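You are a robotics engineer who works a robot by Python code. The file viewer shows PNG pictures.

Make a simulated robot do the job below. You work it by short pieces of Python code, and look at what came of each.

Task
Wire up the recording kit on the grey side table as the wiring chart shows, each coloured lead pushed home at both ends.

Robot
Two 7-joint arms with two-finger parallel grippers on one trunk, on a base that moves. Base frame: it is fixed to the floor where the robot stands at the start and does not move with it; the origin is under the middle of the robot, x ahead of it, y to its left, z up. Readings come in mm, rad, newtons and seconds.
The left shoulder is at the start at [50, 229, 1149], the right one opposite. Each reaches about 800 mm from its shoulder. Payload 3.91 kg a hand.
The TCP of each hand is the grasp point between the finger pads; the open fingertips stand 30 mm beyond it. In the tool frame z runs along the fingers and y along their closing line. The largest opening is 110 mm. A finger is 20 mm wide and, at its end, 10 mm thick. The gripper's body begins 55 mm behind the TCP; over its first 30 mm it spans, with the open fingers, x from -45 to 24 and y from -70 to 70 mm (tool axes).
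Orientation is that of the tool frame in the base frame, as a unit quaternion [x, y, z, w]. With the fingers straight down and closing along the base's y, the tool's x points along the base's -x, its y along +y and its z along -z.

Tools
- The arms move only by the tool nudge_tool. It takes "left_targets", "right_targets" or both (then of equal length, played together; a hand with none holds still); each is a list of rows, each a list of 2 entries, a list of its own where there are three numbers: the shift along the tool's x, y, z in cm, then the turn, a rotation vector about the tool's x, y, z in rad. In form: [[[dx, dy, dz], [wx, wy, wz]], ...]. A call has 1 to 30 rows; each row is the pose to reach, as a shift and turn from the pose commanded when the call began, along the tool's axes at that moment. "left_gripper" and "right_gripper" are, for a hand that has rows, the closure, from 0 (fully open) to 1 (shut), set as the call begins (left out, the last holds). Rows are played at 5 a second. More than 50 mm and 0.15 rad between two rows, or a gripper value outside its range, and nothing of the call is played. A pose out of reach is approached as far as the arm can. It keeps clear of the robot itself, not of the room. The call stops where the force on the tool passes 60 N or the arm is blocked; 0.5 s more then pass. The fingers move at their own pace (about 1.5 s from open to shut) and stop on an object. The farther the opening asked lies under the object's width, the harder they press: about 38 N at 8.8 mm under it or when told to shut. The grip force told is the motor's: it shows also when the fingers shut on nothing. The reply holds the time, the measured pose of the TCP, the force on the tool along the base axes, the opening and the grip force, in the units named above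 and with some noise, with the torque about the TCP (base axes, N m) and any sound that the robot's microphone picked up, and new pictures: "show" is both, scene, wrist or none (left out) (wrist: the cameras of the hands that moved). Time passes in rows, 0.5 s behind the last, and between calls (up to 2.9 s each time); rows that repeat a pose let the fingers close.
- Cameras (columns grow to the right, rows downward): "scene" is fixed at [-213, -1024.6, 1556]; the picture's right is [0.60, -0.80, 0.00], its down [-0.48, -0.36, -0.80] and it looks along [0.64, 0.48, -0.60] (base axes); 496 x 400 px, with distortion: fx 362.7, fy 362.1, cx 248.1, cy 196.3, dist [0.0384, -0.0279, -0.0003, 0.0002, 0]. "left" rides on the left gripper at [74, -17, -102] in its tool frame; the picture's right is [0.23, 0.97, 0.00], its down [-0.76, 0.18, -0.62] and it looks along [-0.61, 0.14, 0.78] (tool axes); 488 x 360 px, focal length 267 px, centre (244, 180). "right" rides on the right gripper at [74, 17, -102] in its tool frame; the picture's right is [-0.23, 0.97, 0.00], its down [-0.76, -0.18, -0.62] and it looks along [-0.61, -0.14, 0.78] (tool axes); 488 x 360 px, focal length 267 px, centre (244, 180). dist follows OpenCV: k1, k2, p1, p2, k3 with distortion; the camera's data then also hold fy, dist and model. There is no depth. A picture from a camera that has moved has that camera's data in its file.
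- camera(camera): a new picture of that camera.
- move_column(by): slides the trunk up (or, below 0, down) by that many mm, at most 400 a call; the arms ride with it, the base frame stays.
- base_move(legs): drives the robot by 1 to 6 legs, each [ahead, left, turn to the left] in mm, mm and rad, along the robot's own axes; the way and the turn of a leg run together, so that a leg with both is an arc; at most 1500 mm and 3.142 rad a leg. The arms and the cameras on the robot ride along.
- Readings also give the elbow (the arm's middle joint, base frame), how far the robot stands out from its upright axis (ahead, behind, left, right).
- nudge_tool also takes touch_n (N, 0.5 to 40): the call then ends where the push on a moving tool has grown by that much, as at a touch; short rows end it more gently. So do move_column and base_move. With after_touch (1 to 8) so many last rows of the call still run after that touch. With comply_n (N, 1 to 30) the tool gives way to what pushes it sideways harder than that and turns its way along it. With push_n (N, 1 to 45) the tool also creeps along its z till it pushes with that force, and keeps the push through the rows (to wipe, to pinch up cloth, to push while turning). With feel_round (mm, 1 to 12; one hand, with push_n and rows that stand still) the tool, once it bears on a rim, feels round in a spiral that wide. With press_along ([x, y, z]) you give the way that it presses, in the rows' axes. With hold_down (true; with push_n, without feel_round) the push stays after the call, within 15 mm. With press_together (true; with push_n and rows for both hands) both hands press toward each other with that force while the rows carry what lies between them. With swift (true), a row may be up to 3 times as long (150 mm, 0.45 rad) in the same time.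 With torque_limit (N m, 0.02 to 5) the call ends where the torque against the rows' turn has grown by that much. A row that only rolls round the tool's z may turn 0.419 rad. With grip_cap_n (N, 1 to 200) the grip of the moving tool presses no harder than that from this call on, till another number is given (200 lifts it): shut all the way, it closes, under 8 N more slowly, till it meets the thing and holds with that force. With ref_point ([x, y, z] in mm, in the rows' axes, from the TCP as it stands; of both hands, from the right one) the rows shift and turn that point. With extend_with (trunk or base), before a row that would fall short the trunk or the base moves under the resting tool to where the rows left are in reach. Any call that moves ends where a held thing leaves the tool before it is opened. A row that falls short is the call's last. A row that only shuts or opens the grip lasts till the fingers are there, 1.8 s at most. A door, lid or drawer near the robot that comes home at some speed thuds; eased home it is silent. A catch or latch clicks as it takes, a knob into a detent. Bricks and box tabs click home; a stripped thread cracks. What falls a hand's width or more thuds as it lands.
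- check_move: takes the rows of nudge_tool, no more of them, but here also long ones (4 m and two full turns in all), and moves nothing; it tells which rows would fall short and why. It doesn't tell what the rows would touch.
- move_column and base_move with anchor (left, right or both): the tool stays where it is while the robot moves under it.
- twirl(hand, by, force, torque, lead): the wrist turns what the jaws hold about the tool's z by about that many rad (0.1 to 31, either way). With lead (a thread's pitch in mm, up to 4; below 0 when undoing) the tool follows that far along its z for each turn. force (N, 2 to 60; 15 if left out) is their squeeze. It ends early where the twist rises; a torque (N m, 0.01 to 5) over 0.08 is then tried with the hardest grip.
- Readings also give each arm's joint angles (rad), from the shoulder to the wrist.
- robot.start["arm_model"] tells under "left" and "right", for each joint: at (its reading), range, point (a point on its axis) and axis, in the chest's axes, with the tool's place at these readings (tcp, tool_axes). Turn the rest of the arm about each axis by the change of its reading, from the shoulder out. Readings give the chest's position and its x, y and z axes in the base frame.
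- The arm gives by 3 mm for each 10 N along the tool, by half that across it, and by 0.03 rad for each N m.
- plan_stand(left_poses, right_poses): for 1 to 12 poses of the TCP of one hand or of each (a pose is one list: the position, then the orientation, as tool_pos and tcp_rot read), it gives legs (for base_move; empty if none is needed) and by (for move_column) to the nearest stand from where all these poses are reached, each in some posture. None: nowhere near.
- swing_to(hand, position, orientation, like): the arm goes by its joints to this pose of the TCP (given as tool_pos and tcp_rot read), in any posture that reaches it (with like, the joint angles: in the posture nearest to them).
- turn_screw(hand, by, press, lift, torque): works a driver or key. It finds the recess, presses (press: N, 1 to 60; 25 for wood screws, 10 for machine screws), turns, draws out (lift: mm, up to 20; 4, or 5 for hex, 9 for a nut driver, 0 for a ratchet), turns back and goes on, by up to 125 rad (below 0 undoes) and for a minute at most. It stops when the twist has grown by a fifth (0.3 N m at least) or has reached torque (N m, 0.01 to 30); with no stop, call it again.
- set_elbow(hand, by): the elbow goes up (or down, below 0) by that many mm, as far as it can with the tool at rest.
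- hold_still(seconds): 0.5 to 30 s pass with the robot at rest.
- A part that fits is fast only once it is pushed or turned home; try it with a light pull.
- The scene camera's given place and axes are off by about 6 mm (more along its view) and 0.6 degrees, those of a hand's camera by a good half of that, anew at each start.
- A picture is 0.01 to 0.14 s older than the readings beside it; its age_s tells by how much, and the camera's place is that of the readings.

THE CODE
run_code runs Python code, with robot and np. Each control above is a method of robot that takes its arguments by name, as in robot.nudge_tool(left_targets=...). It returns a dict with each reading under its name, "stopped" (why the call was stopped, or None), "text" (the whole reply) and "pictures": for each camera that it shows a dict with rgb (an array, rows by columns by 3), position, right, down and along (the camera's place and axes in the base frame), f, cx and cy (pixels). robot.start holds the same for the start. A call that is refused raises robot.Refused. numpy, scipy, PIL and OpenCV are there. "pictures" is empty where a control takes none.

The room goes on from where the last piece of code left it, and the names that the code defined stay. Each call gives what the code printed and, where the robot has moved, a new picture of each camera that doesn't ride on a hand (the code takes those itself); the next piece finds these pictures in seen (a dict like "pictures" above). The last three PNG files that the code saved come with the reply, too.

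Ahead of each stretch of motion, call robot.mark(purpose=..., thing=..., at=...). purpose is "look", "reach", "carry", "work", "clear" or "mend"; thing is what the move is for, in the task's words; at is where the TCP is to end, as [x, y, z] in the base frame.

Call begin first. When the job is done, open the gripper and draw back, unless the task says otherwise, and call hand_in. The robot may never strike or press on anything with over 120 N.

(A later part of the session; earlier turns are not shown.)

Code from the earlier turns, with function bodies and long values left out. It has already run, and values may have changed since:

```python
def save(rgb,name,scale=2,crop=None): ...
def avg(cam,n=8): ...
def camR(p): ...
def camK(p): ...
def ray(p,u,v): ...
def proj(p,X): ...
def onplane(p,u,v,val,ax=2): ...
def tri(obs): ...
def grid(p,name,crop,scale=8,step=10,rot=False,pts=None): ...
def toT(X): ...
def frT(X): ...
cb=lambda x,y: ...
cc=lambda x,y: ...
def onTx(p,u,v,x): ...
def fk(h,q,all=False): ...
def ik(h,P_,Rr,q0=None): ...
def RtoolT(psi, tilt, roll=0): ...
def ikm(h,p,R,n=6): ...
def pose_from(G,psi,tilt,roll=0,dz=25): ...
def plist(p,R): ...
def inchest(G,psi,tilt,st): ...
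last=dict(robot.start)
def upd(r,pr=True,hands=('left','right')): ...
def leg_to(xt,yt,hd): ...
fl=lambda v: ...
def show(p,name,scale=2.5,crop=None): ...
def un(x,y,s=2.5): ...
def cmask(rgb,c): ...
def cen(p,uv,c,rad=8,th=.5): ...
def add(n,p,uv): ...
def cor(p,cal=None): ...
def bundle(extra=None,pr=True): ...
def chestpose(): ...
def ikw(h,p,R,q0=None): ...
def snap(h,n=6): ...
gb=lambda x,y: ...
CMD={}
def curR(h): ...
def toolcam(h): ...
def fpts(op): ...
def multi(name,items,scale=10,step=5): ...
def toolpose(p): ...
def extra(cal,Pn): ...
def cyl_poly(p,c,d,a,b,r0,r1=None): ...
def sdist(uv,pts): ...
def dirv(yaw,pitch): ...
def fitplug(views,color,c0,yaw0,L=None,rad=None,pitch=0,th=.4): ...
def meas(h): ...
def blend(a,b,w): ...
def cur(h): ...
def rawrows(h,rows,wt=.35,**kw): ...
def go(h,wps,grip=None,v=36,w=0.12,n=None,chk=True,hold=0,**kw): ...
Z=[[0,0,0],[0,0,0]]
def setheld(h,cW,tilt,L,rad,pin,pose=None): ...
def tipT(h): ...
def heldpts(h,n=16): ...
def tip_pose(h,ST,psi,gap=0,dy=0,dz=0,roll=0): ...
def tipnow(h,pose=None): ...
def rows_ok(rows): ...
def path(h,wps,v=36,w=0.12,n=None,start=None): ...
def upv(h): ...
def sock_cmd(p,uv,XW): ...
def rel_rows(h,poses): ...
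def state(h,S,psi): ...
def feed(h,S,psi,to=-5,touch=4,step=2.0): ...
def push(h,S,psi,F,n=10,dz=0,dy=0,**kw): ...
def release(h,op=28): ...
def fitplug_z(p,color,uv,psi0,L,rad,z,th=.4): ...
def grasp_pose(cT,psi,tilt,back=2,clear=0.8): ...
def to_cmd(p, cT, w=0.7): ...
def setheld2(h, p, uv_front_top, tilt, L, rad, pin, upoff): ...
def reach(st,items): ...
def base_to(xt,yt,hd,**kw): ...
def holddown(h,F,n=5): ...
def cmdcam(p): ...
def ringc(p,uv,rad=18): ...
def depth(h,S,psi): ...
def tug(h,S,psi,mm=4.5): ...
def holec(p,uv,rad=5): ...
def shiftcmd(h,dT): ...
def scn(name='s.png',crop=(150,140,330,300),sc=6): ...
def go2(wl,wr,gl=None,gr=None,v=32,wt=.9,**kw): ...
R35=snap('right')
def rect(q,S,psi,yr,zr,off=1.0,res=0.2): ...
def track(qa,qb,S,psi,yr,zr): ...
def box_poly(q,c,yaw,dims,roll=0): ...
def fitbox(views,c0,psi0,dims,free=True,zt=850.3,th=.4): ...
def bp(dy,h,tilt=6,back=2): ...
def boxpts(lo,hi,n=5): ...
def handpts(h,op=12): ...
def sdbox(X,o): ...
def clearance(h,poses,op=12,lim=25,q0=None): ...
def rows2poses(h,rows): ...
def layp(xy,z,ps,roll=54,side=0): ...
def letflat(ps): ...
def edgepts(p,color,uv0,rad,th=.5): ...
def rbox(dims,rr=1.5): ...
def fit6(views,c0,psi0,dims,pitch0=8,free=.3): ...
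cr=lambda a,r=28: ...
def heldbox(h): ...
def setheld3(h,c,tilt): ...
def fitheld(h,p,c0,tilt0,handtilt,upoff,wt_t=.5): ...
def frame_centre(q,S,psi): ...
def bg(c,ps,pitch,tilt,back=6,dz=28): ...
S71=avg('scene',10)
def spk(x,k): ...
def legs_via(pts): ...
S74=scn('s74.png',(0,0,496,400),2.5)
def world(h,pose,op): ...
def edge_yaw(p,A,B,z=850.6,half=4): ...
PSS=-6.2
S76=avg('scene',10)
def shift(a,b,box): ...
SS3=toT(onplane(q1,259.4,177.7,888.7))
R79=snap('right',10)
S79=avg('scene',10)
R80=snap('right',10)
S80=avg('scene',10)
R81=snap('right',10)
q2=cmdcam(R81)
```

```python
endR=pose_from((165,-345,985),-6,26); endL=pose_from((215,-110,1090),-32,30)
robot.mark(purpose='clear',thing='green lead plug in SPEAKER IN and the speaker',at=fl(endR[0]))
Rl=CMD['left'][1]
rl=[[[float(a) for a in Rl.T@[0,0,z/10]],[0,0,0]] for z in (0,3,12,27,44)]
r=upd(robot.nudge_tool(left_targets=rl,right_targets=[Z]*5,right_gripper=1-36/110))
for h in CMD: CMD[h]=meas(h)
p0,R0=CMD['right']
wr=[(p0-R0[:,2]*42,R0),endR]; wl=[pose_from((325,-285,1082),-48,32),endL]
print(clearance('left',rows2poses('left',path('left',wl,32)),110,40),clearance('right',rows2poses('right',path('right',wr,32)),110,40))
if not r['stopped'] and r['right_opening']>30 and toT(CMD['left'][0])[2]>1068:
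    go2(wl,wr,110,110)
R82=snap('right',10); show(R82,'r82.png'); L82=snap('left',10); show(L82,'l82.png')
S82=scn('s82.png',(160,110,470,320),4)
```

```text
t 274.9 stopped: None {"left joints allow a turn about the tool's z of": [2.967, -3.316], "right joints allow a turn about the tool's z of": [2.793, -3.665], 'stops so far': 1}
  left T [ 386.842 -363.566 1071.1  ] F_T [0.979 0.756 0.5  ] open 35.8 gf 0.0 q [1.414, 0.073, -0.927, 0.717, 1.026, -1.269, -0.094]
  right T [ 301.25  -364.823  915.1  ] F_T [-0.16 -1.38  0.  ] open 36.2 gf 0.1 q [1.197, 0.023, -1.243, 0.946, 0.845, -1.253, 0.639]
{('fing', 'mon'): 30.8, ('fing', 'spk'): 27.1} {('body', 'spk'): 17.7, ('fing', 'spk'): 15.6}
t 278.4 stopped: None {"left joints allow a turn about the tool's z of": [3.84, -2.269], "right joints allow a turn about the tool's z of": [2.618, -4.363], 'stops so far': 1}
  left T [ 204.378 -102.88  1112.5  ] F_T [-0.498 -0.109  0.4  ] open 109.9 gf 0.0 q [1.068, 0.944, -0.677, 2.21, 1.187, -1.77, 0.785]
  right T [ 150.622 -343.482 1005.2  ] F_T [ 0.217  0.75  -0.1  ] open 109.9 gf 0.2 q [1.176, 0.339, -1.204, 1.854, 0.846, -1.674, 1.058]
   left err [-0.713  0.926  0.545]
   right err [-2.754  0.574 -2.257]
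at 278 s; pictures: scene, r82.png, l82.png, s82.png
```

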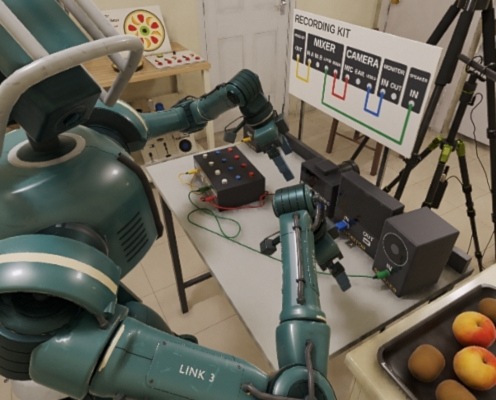

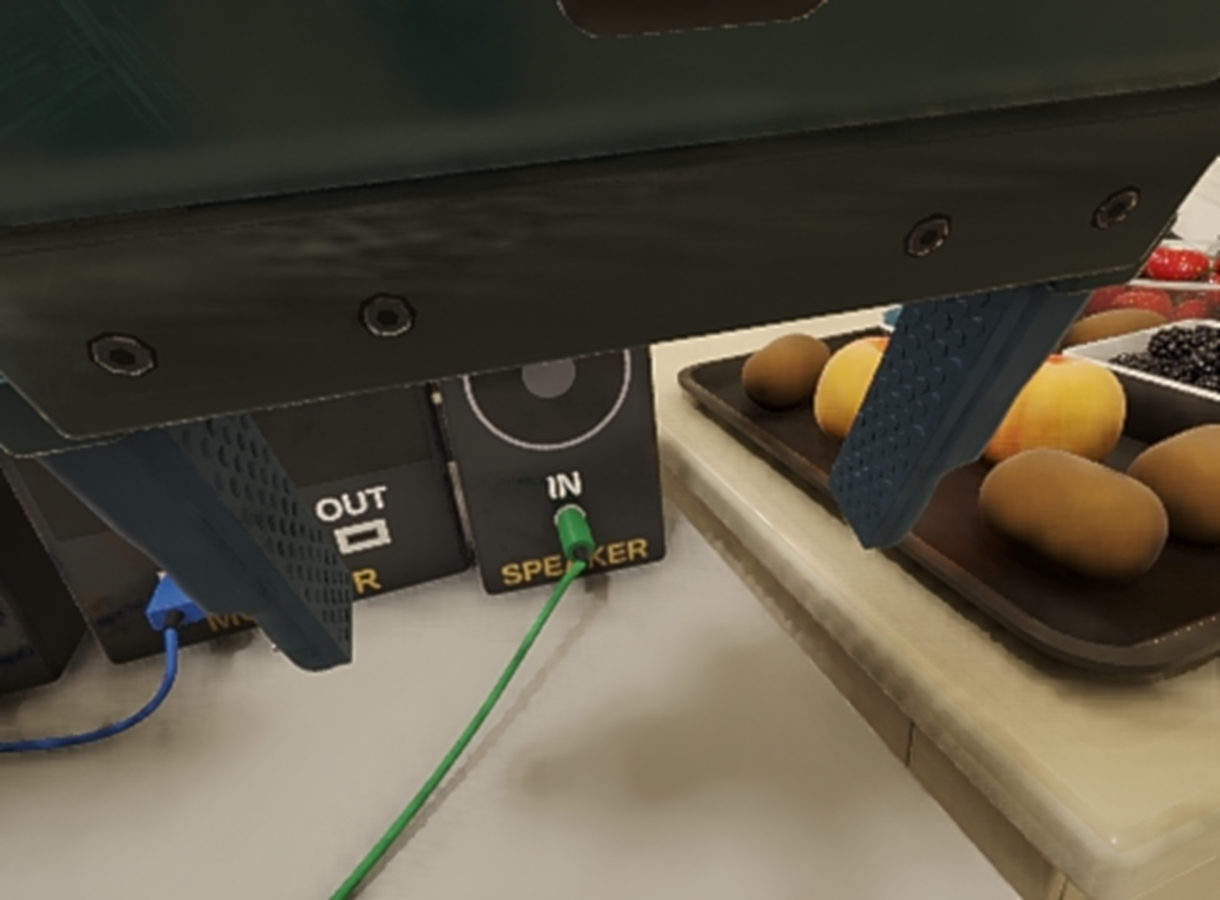

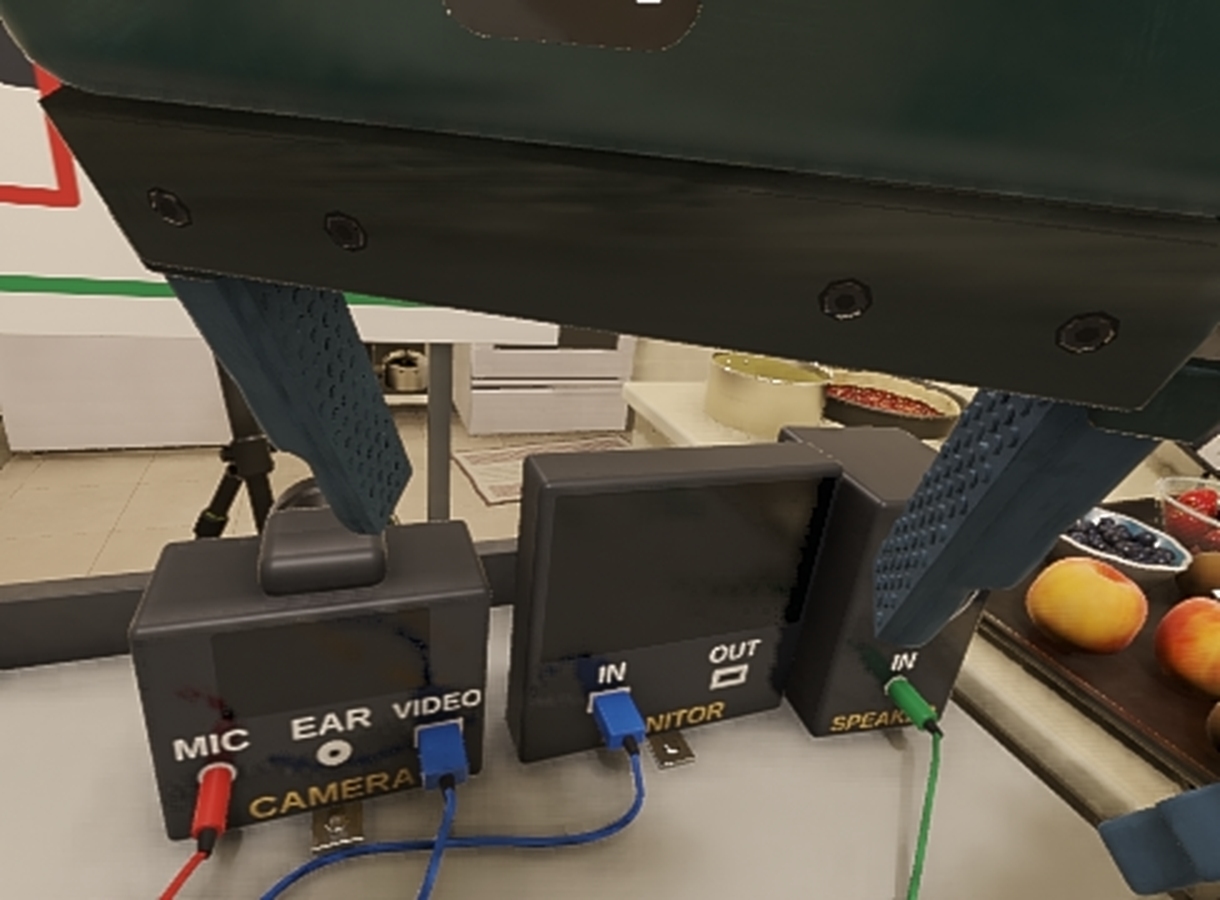

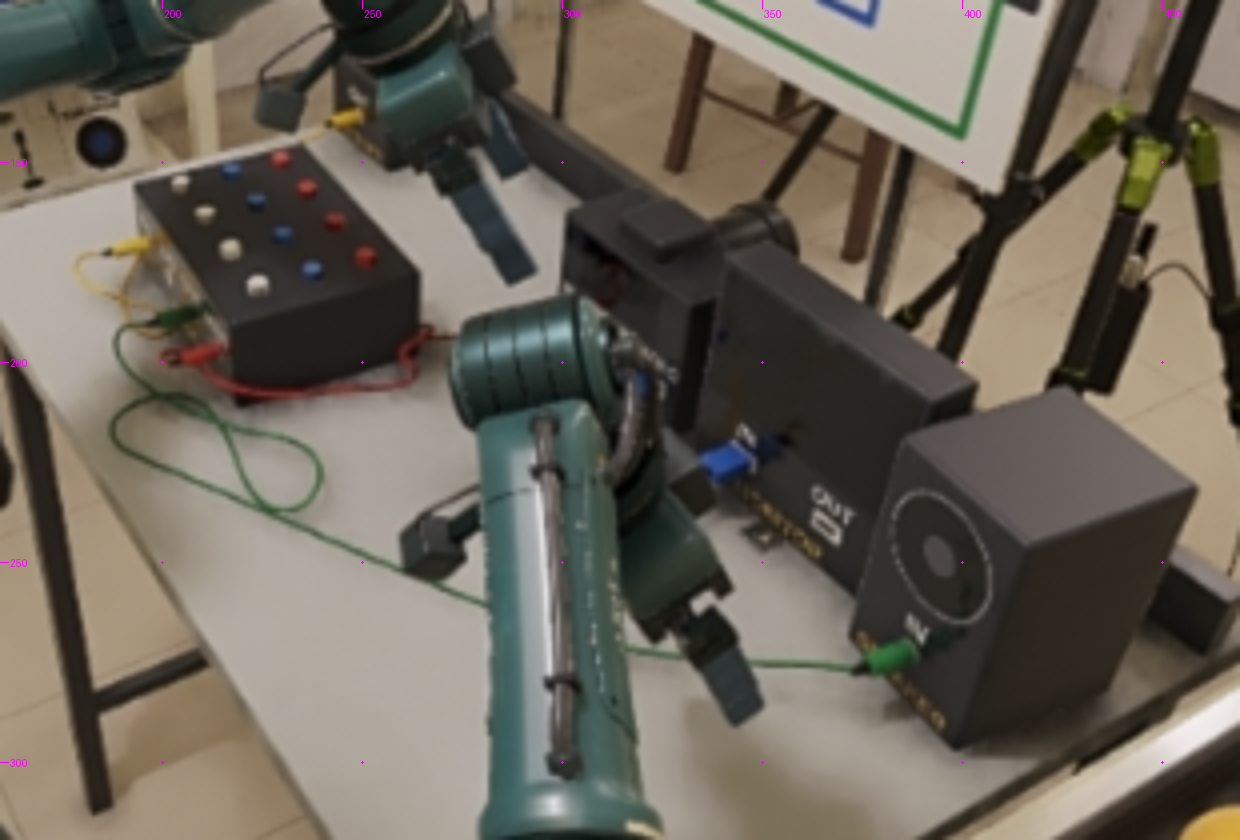

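```python
S83=avg('scene',16); S83['cam']='scene'
S0_=dict(robot.start['pictures']['scene']); S0_['rgb']=np.asarray(S0_['rgb']).astype(float)
multi('v1.png',[(S83,(172,125,265,215),None),(S83,(285,5,445,160),None)],5,50)
multi('v2.png',[(S0_,(170,100,480,310),None),(S83,(170,100,480,310),None)],2.2,50)
print('speaker',shift(S0_,S83,(410,215,465,300)),'receiver',shift(S0_,S71,(255,112,288,152)),'mixer',shift(S0_,S83,(200,145,262,190)))
pics={k:v for k,v in globals().items() if isinstance(v,dict) and 'rgb' in v and 'position' in v}
sc=[k for k,v in pics.items() if np.shape(v['rgb'])[0]==400]; print(sc)
print([(k,toT(v['position']).round(0).tolist()) for k,v in pics.items() if np.shape(v['rgb'])[0]==360 and k[0] in 'LR' and toT(v['position'])[0]<60][-25:])
for nm,b in {'IN A':(184,166,198,175),'SPKR':(195,184,210,193),'MAIN':(203,193,216,203),'RECV':(241,135,252,143)}.items(): print(nm,shift(S74,S83,b))
```

```text
speaker (array([0.03, 0.01]), 1.0) receiver (array([0.18, 0.04]), 0.997) mixer (array([-0.72,  0.51]), 0.872)
['S0', 'S1', 'S2', 'S3_', 'S4', 'S5', 'S6', 'S7', 'S8', 'S9', 'S10', 'S11', 'S12', 'S13', 'S14', 'S15', 'S16', 'S17', 'S18', 'S70', 'qs', 'S71', 'S74', 'S75', 'S76', 'S79', 'S80', 'S82', 'S83', 'S0_']
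[('L0', [-182.0, 396.0, 1204.0]), ('L1', [2.0, 333.0, 1314.0]), ('R1', [-185.0, -175.0, 1396.0]), ('L2', [-16.0, 161.0, 1314.0]), ('R16', [-37.0, 137.0, 1005.0]), ('R17', [-23.0, 130.0, 1005.0]), ('R18', [-7.0, 130.0, 1008.0]), ('R22', [-31.0, 306.0, 1000.0]), ('R23', [-20.0, 299.0, 999.0]), ('R24', [1.0, 299.0, 1002.0]), ('R28', [-57.0, 199.0, 999.0]), ('R29', [-49.0, 189.0, 999.0]), ('R30', [-15.0, 187.0, 1002.0]), ('R34', [-111.0, 130.0, 1002.0]), ('R35', [-87.0, 263.0, 1001.0]), ('R70', [58.0, -243.0, 988.0]), ('R82', [43.0, -314.0, 1064.0])]
IN A (array([ 0.01, -0.01]), 0.999)
SPKR (array([-0.21, -0.06]), 0.907)
Traceback (most recent call last):
  File "code135", line 9, in <module>
    for nm,b in {'IN A':(184,166,198,175),'SPKR':(195,184,210,193),'MAIN':(203,193,216,203),'RECV':(241,135,252,143)}.items(): print(nm,shift(S74,S83,b))
                                                                                                                                        ~~~~~^^^^^^^^^^^
  File "code128", line 5, in shift
    cc,W=cv2.findTransformECC(A[y0:y1,x0:x1].copy(),B,W,cv2.MOTION_TRANSLATION,(3,100,1e-6),None,1); return (W[:,2]-[x0,y0]).round(2),round(cc,3)
         ~~~~~~~~~~~~~~~~~~~~^^^^^^^^^^^^^^^^^^^^^^^^^^^^^^^^^^^^^^^^^^^^^^^^^^^^^^^^^^^^^^^^^^^^^^
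cv2.error: OpenCV(4.12.0) /io/opencv/modules/video/src/ecc.cpp:589: error: (-7:Iterations do not converge) The algorithm stopped before its convergence. The correlation is going to be minimized. Images may be uncorrelated or non-overlapped in function 'findTransformECC'
at 278 s; pictures: v1.png, v2.png
```

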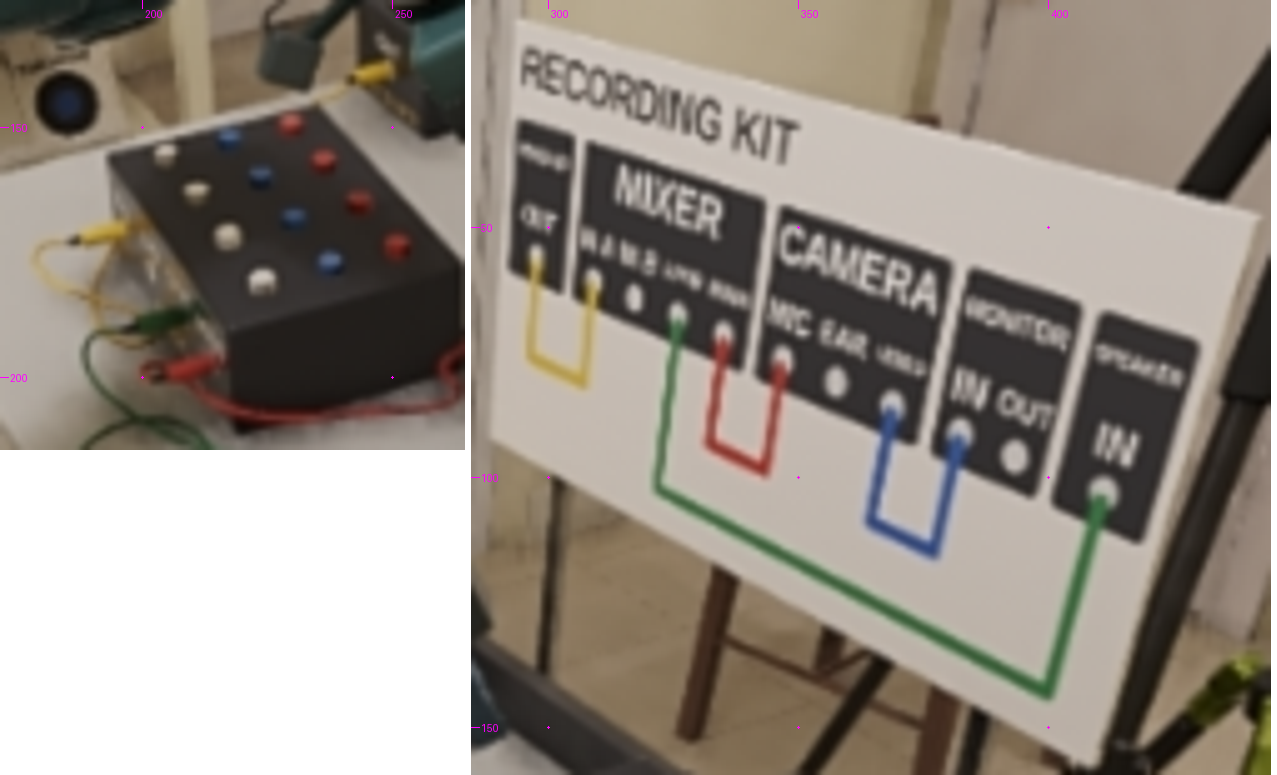

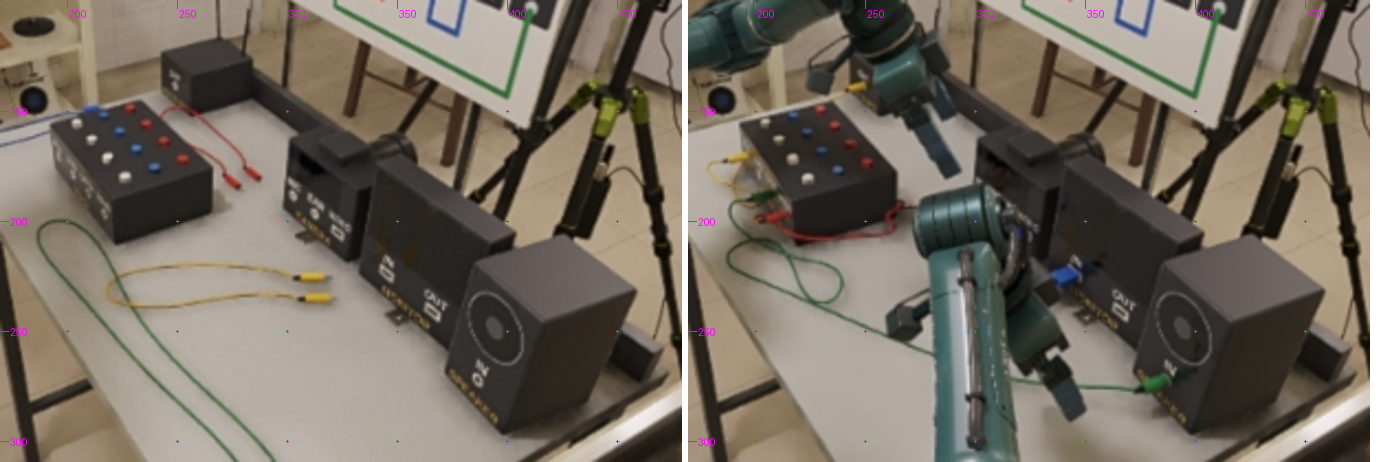

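```python
show(R35,'w1.png')
crop=(180,160,222,206)
multi('w2.png',[(pics[k],crop,None) for k in ('S14','S15','S16','S17','S18','S74','S83')],5,10)
multi('w3.png',[(S74,crop,None),(S83,crop,None),(S71,(232,126,262,152),None),(S83,(232,126,262,152),None)],10,5)
```

```text
at 278 s; pictures: w1.png, w2.png, w3.png
```

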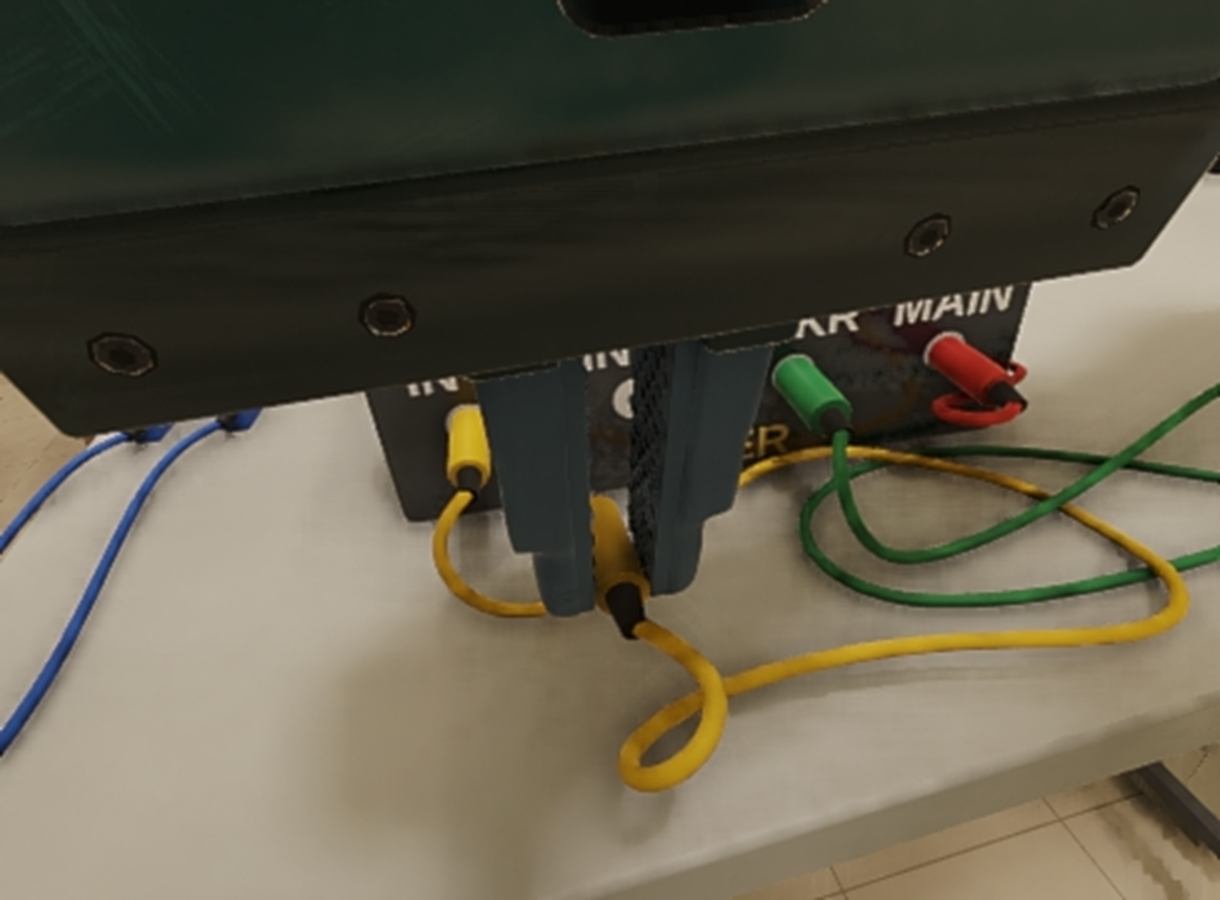

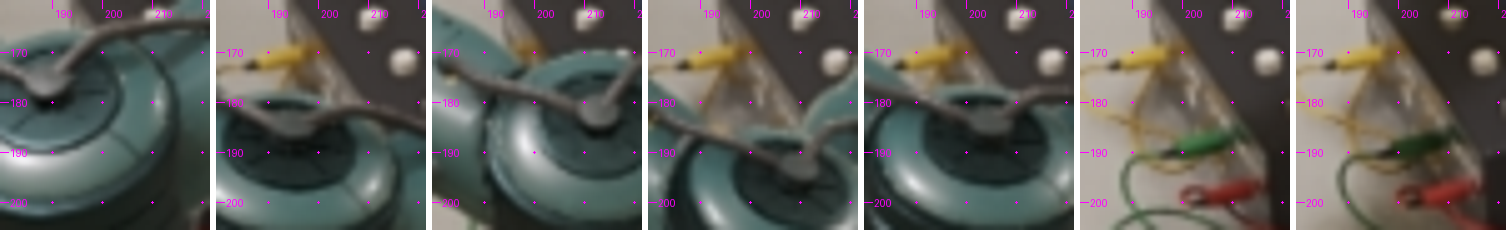

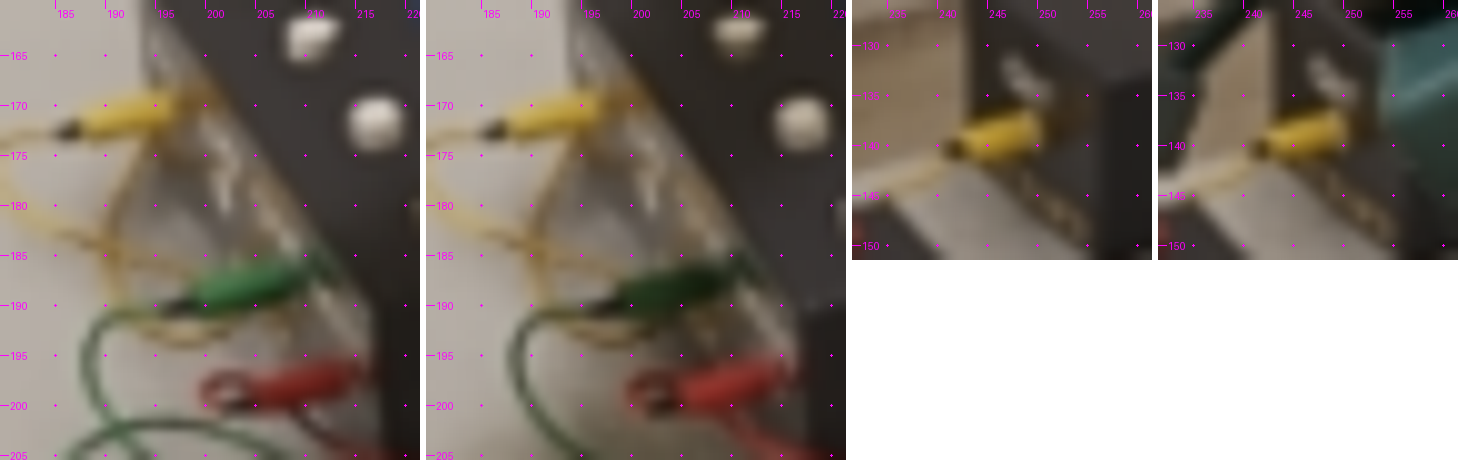

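Request:
hand_in()

```text
Handed in.
```

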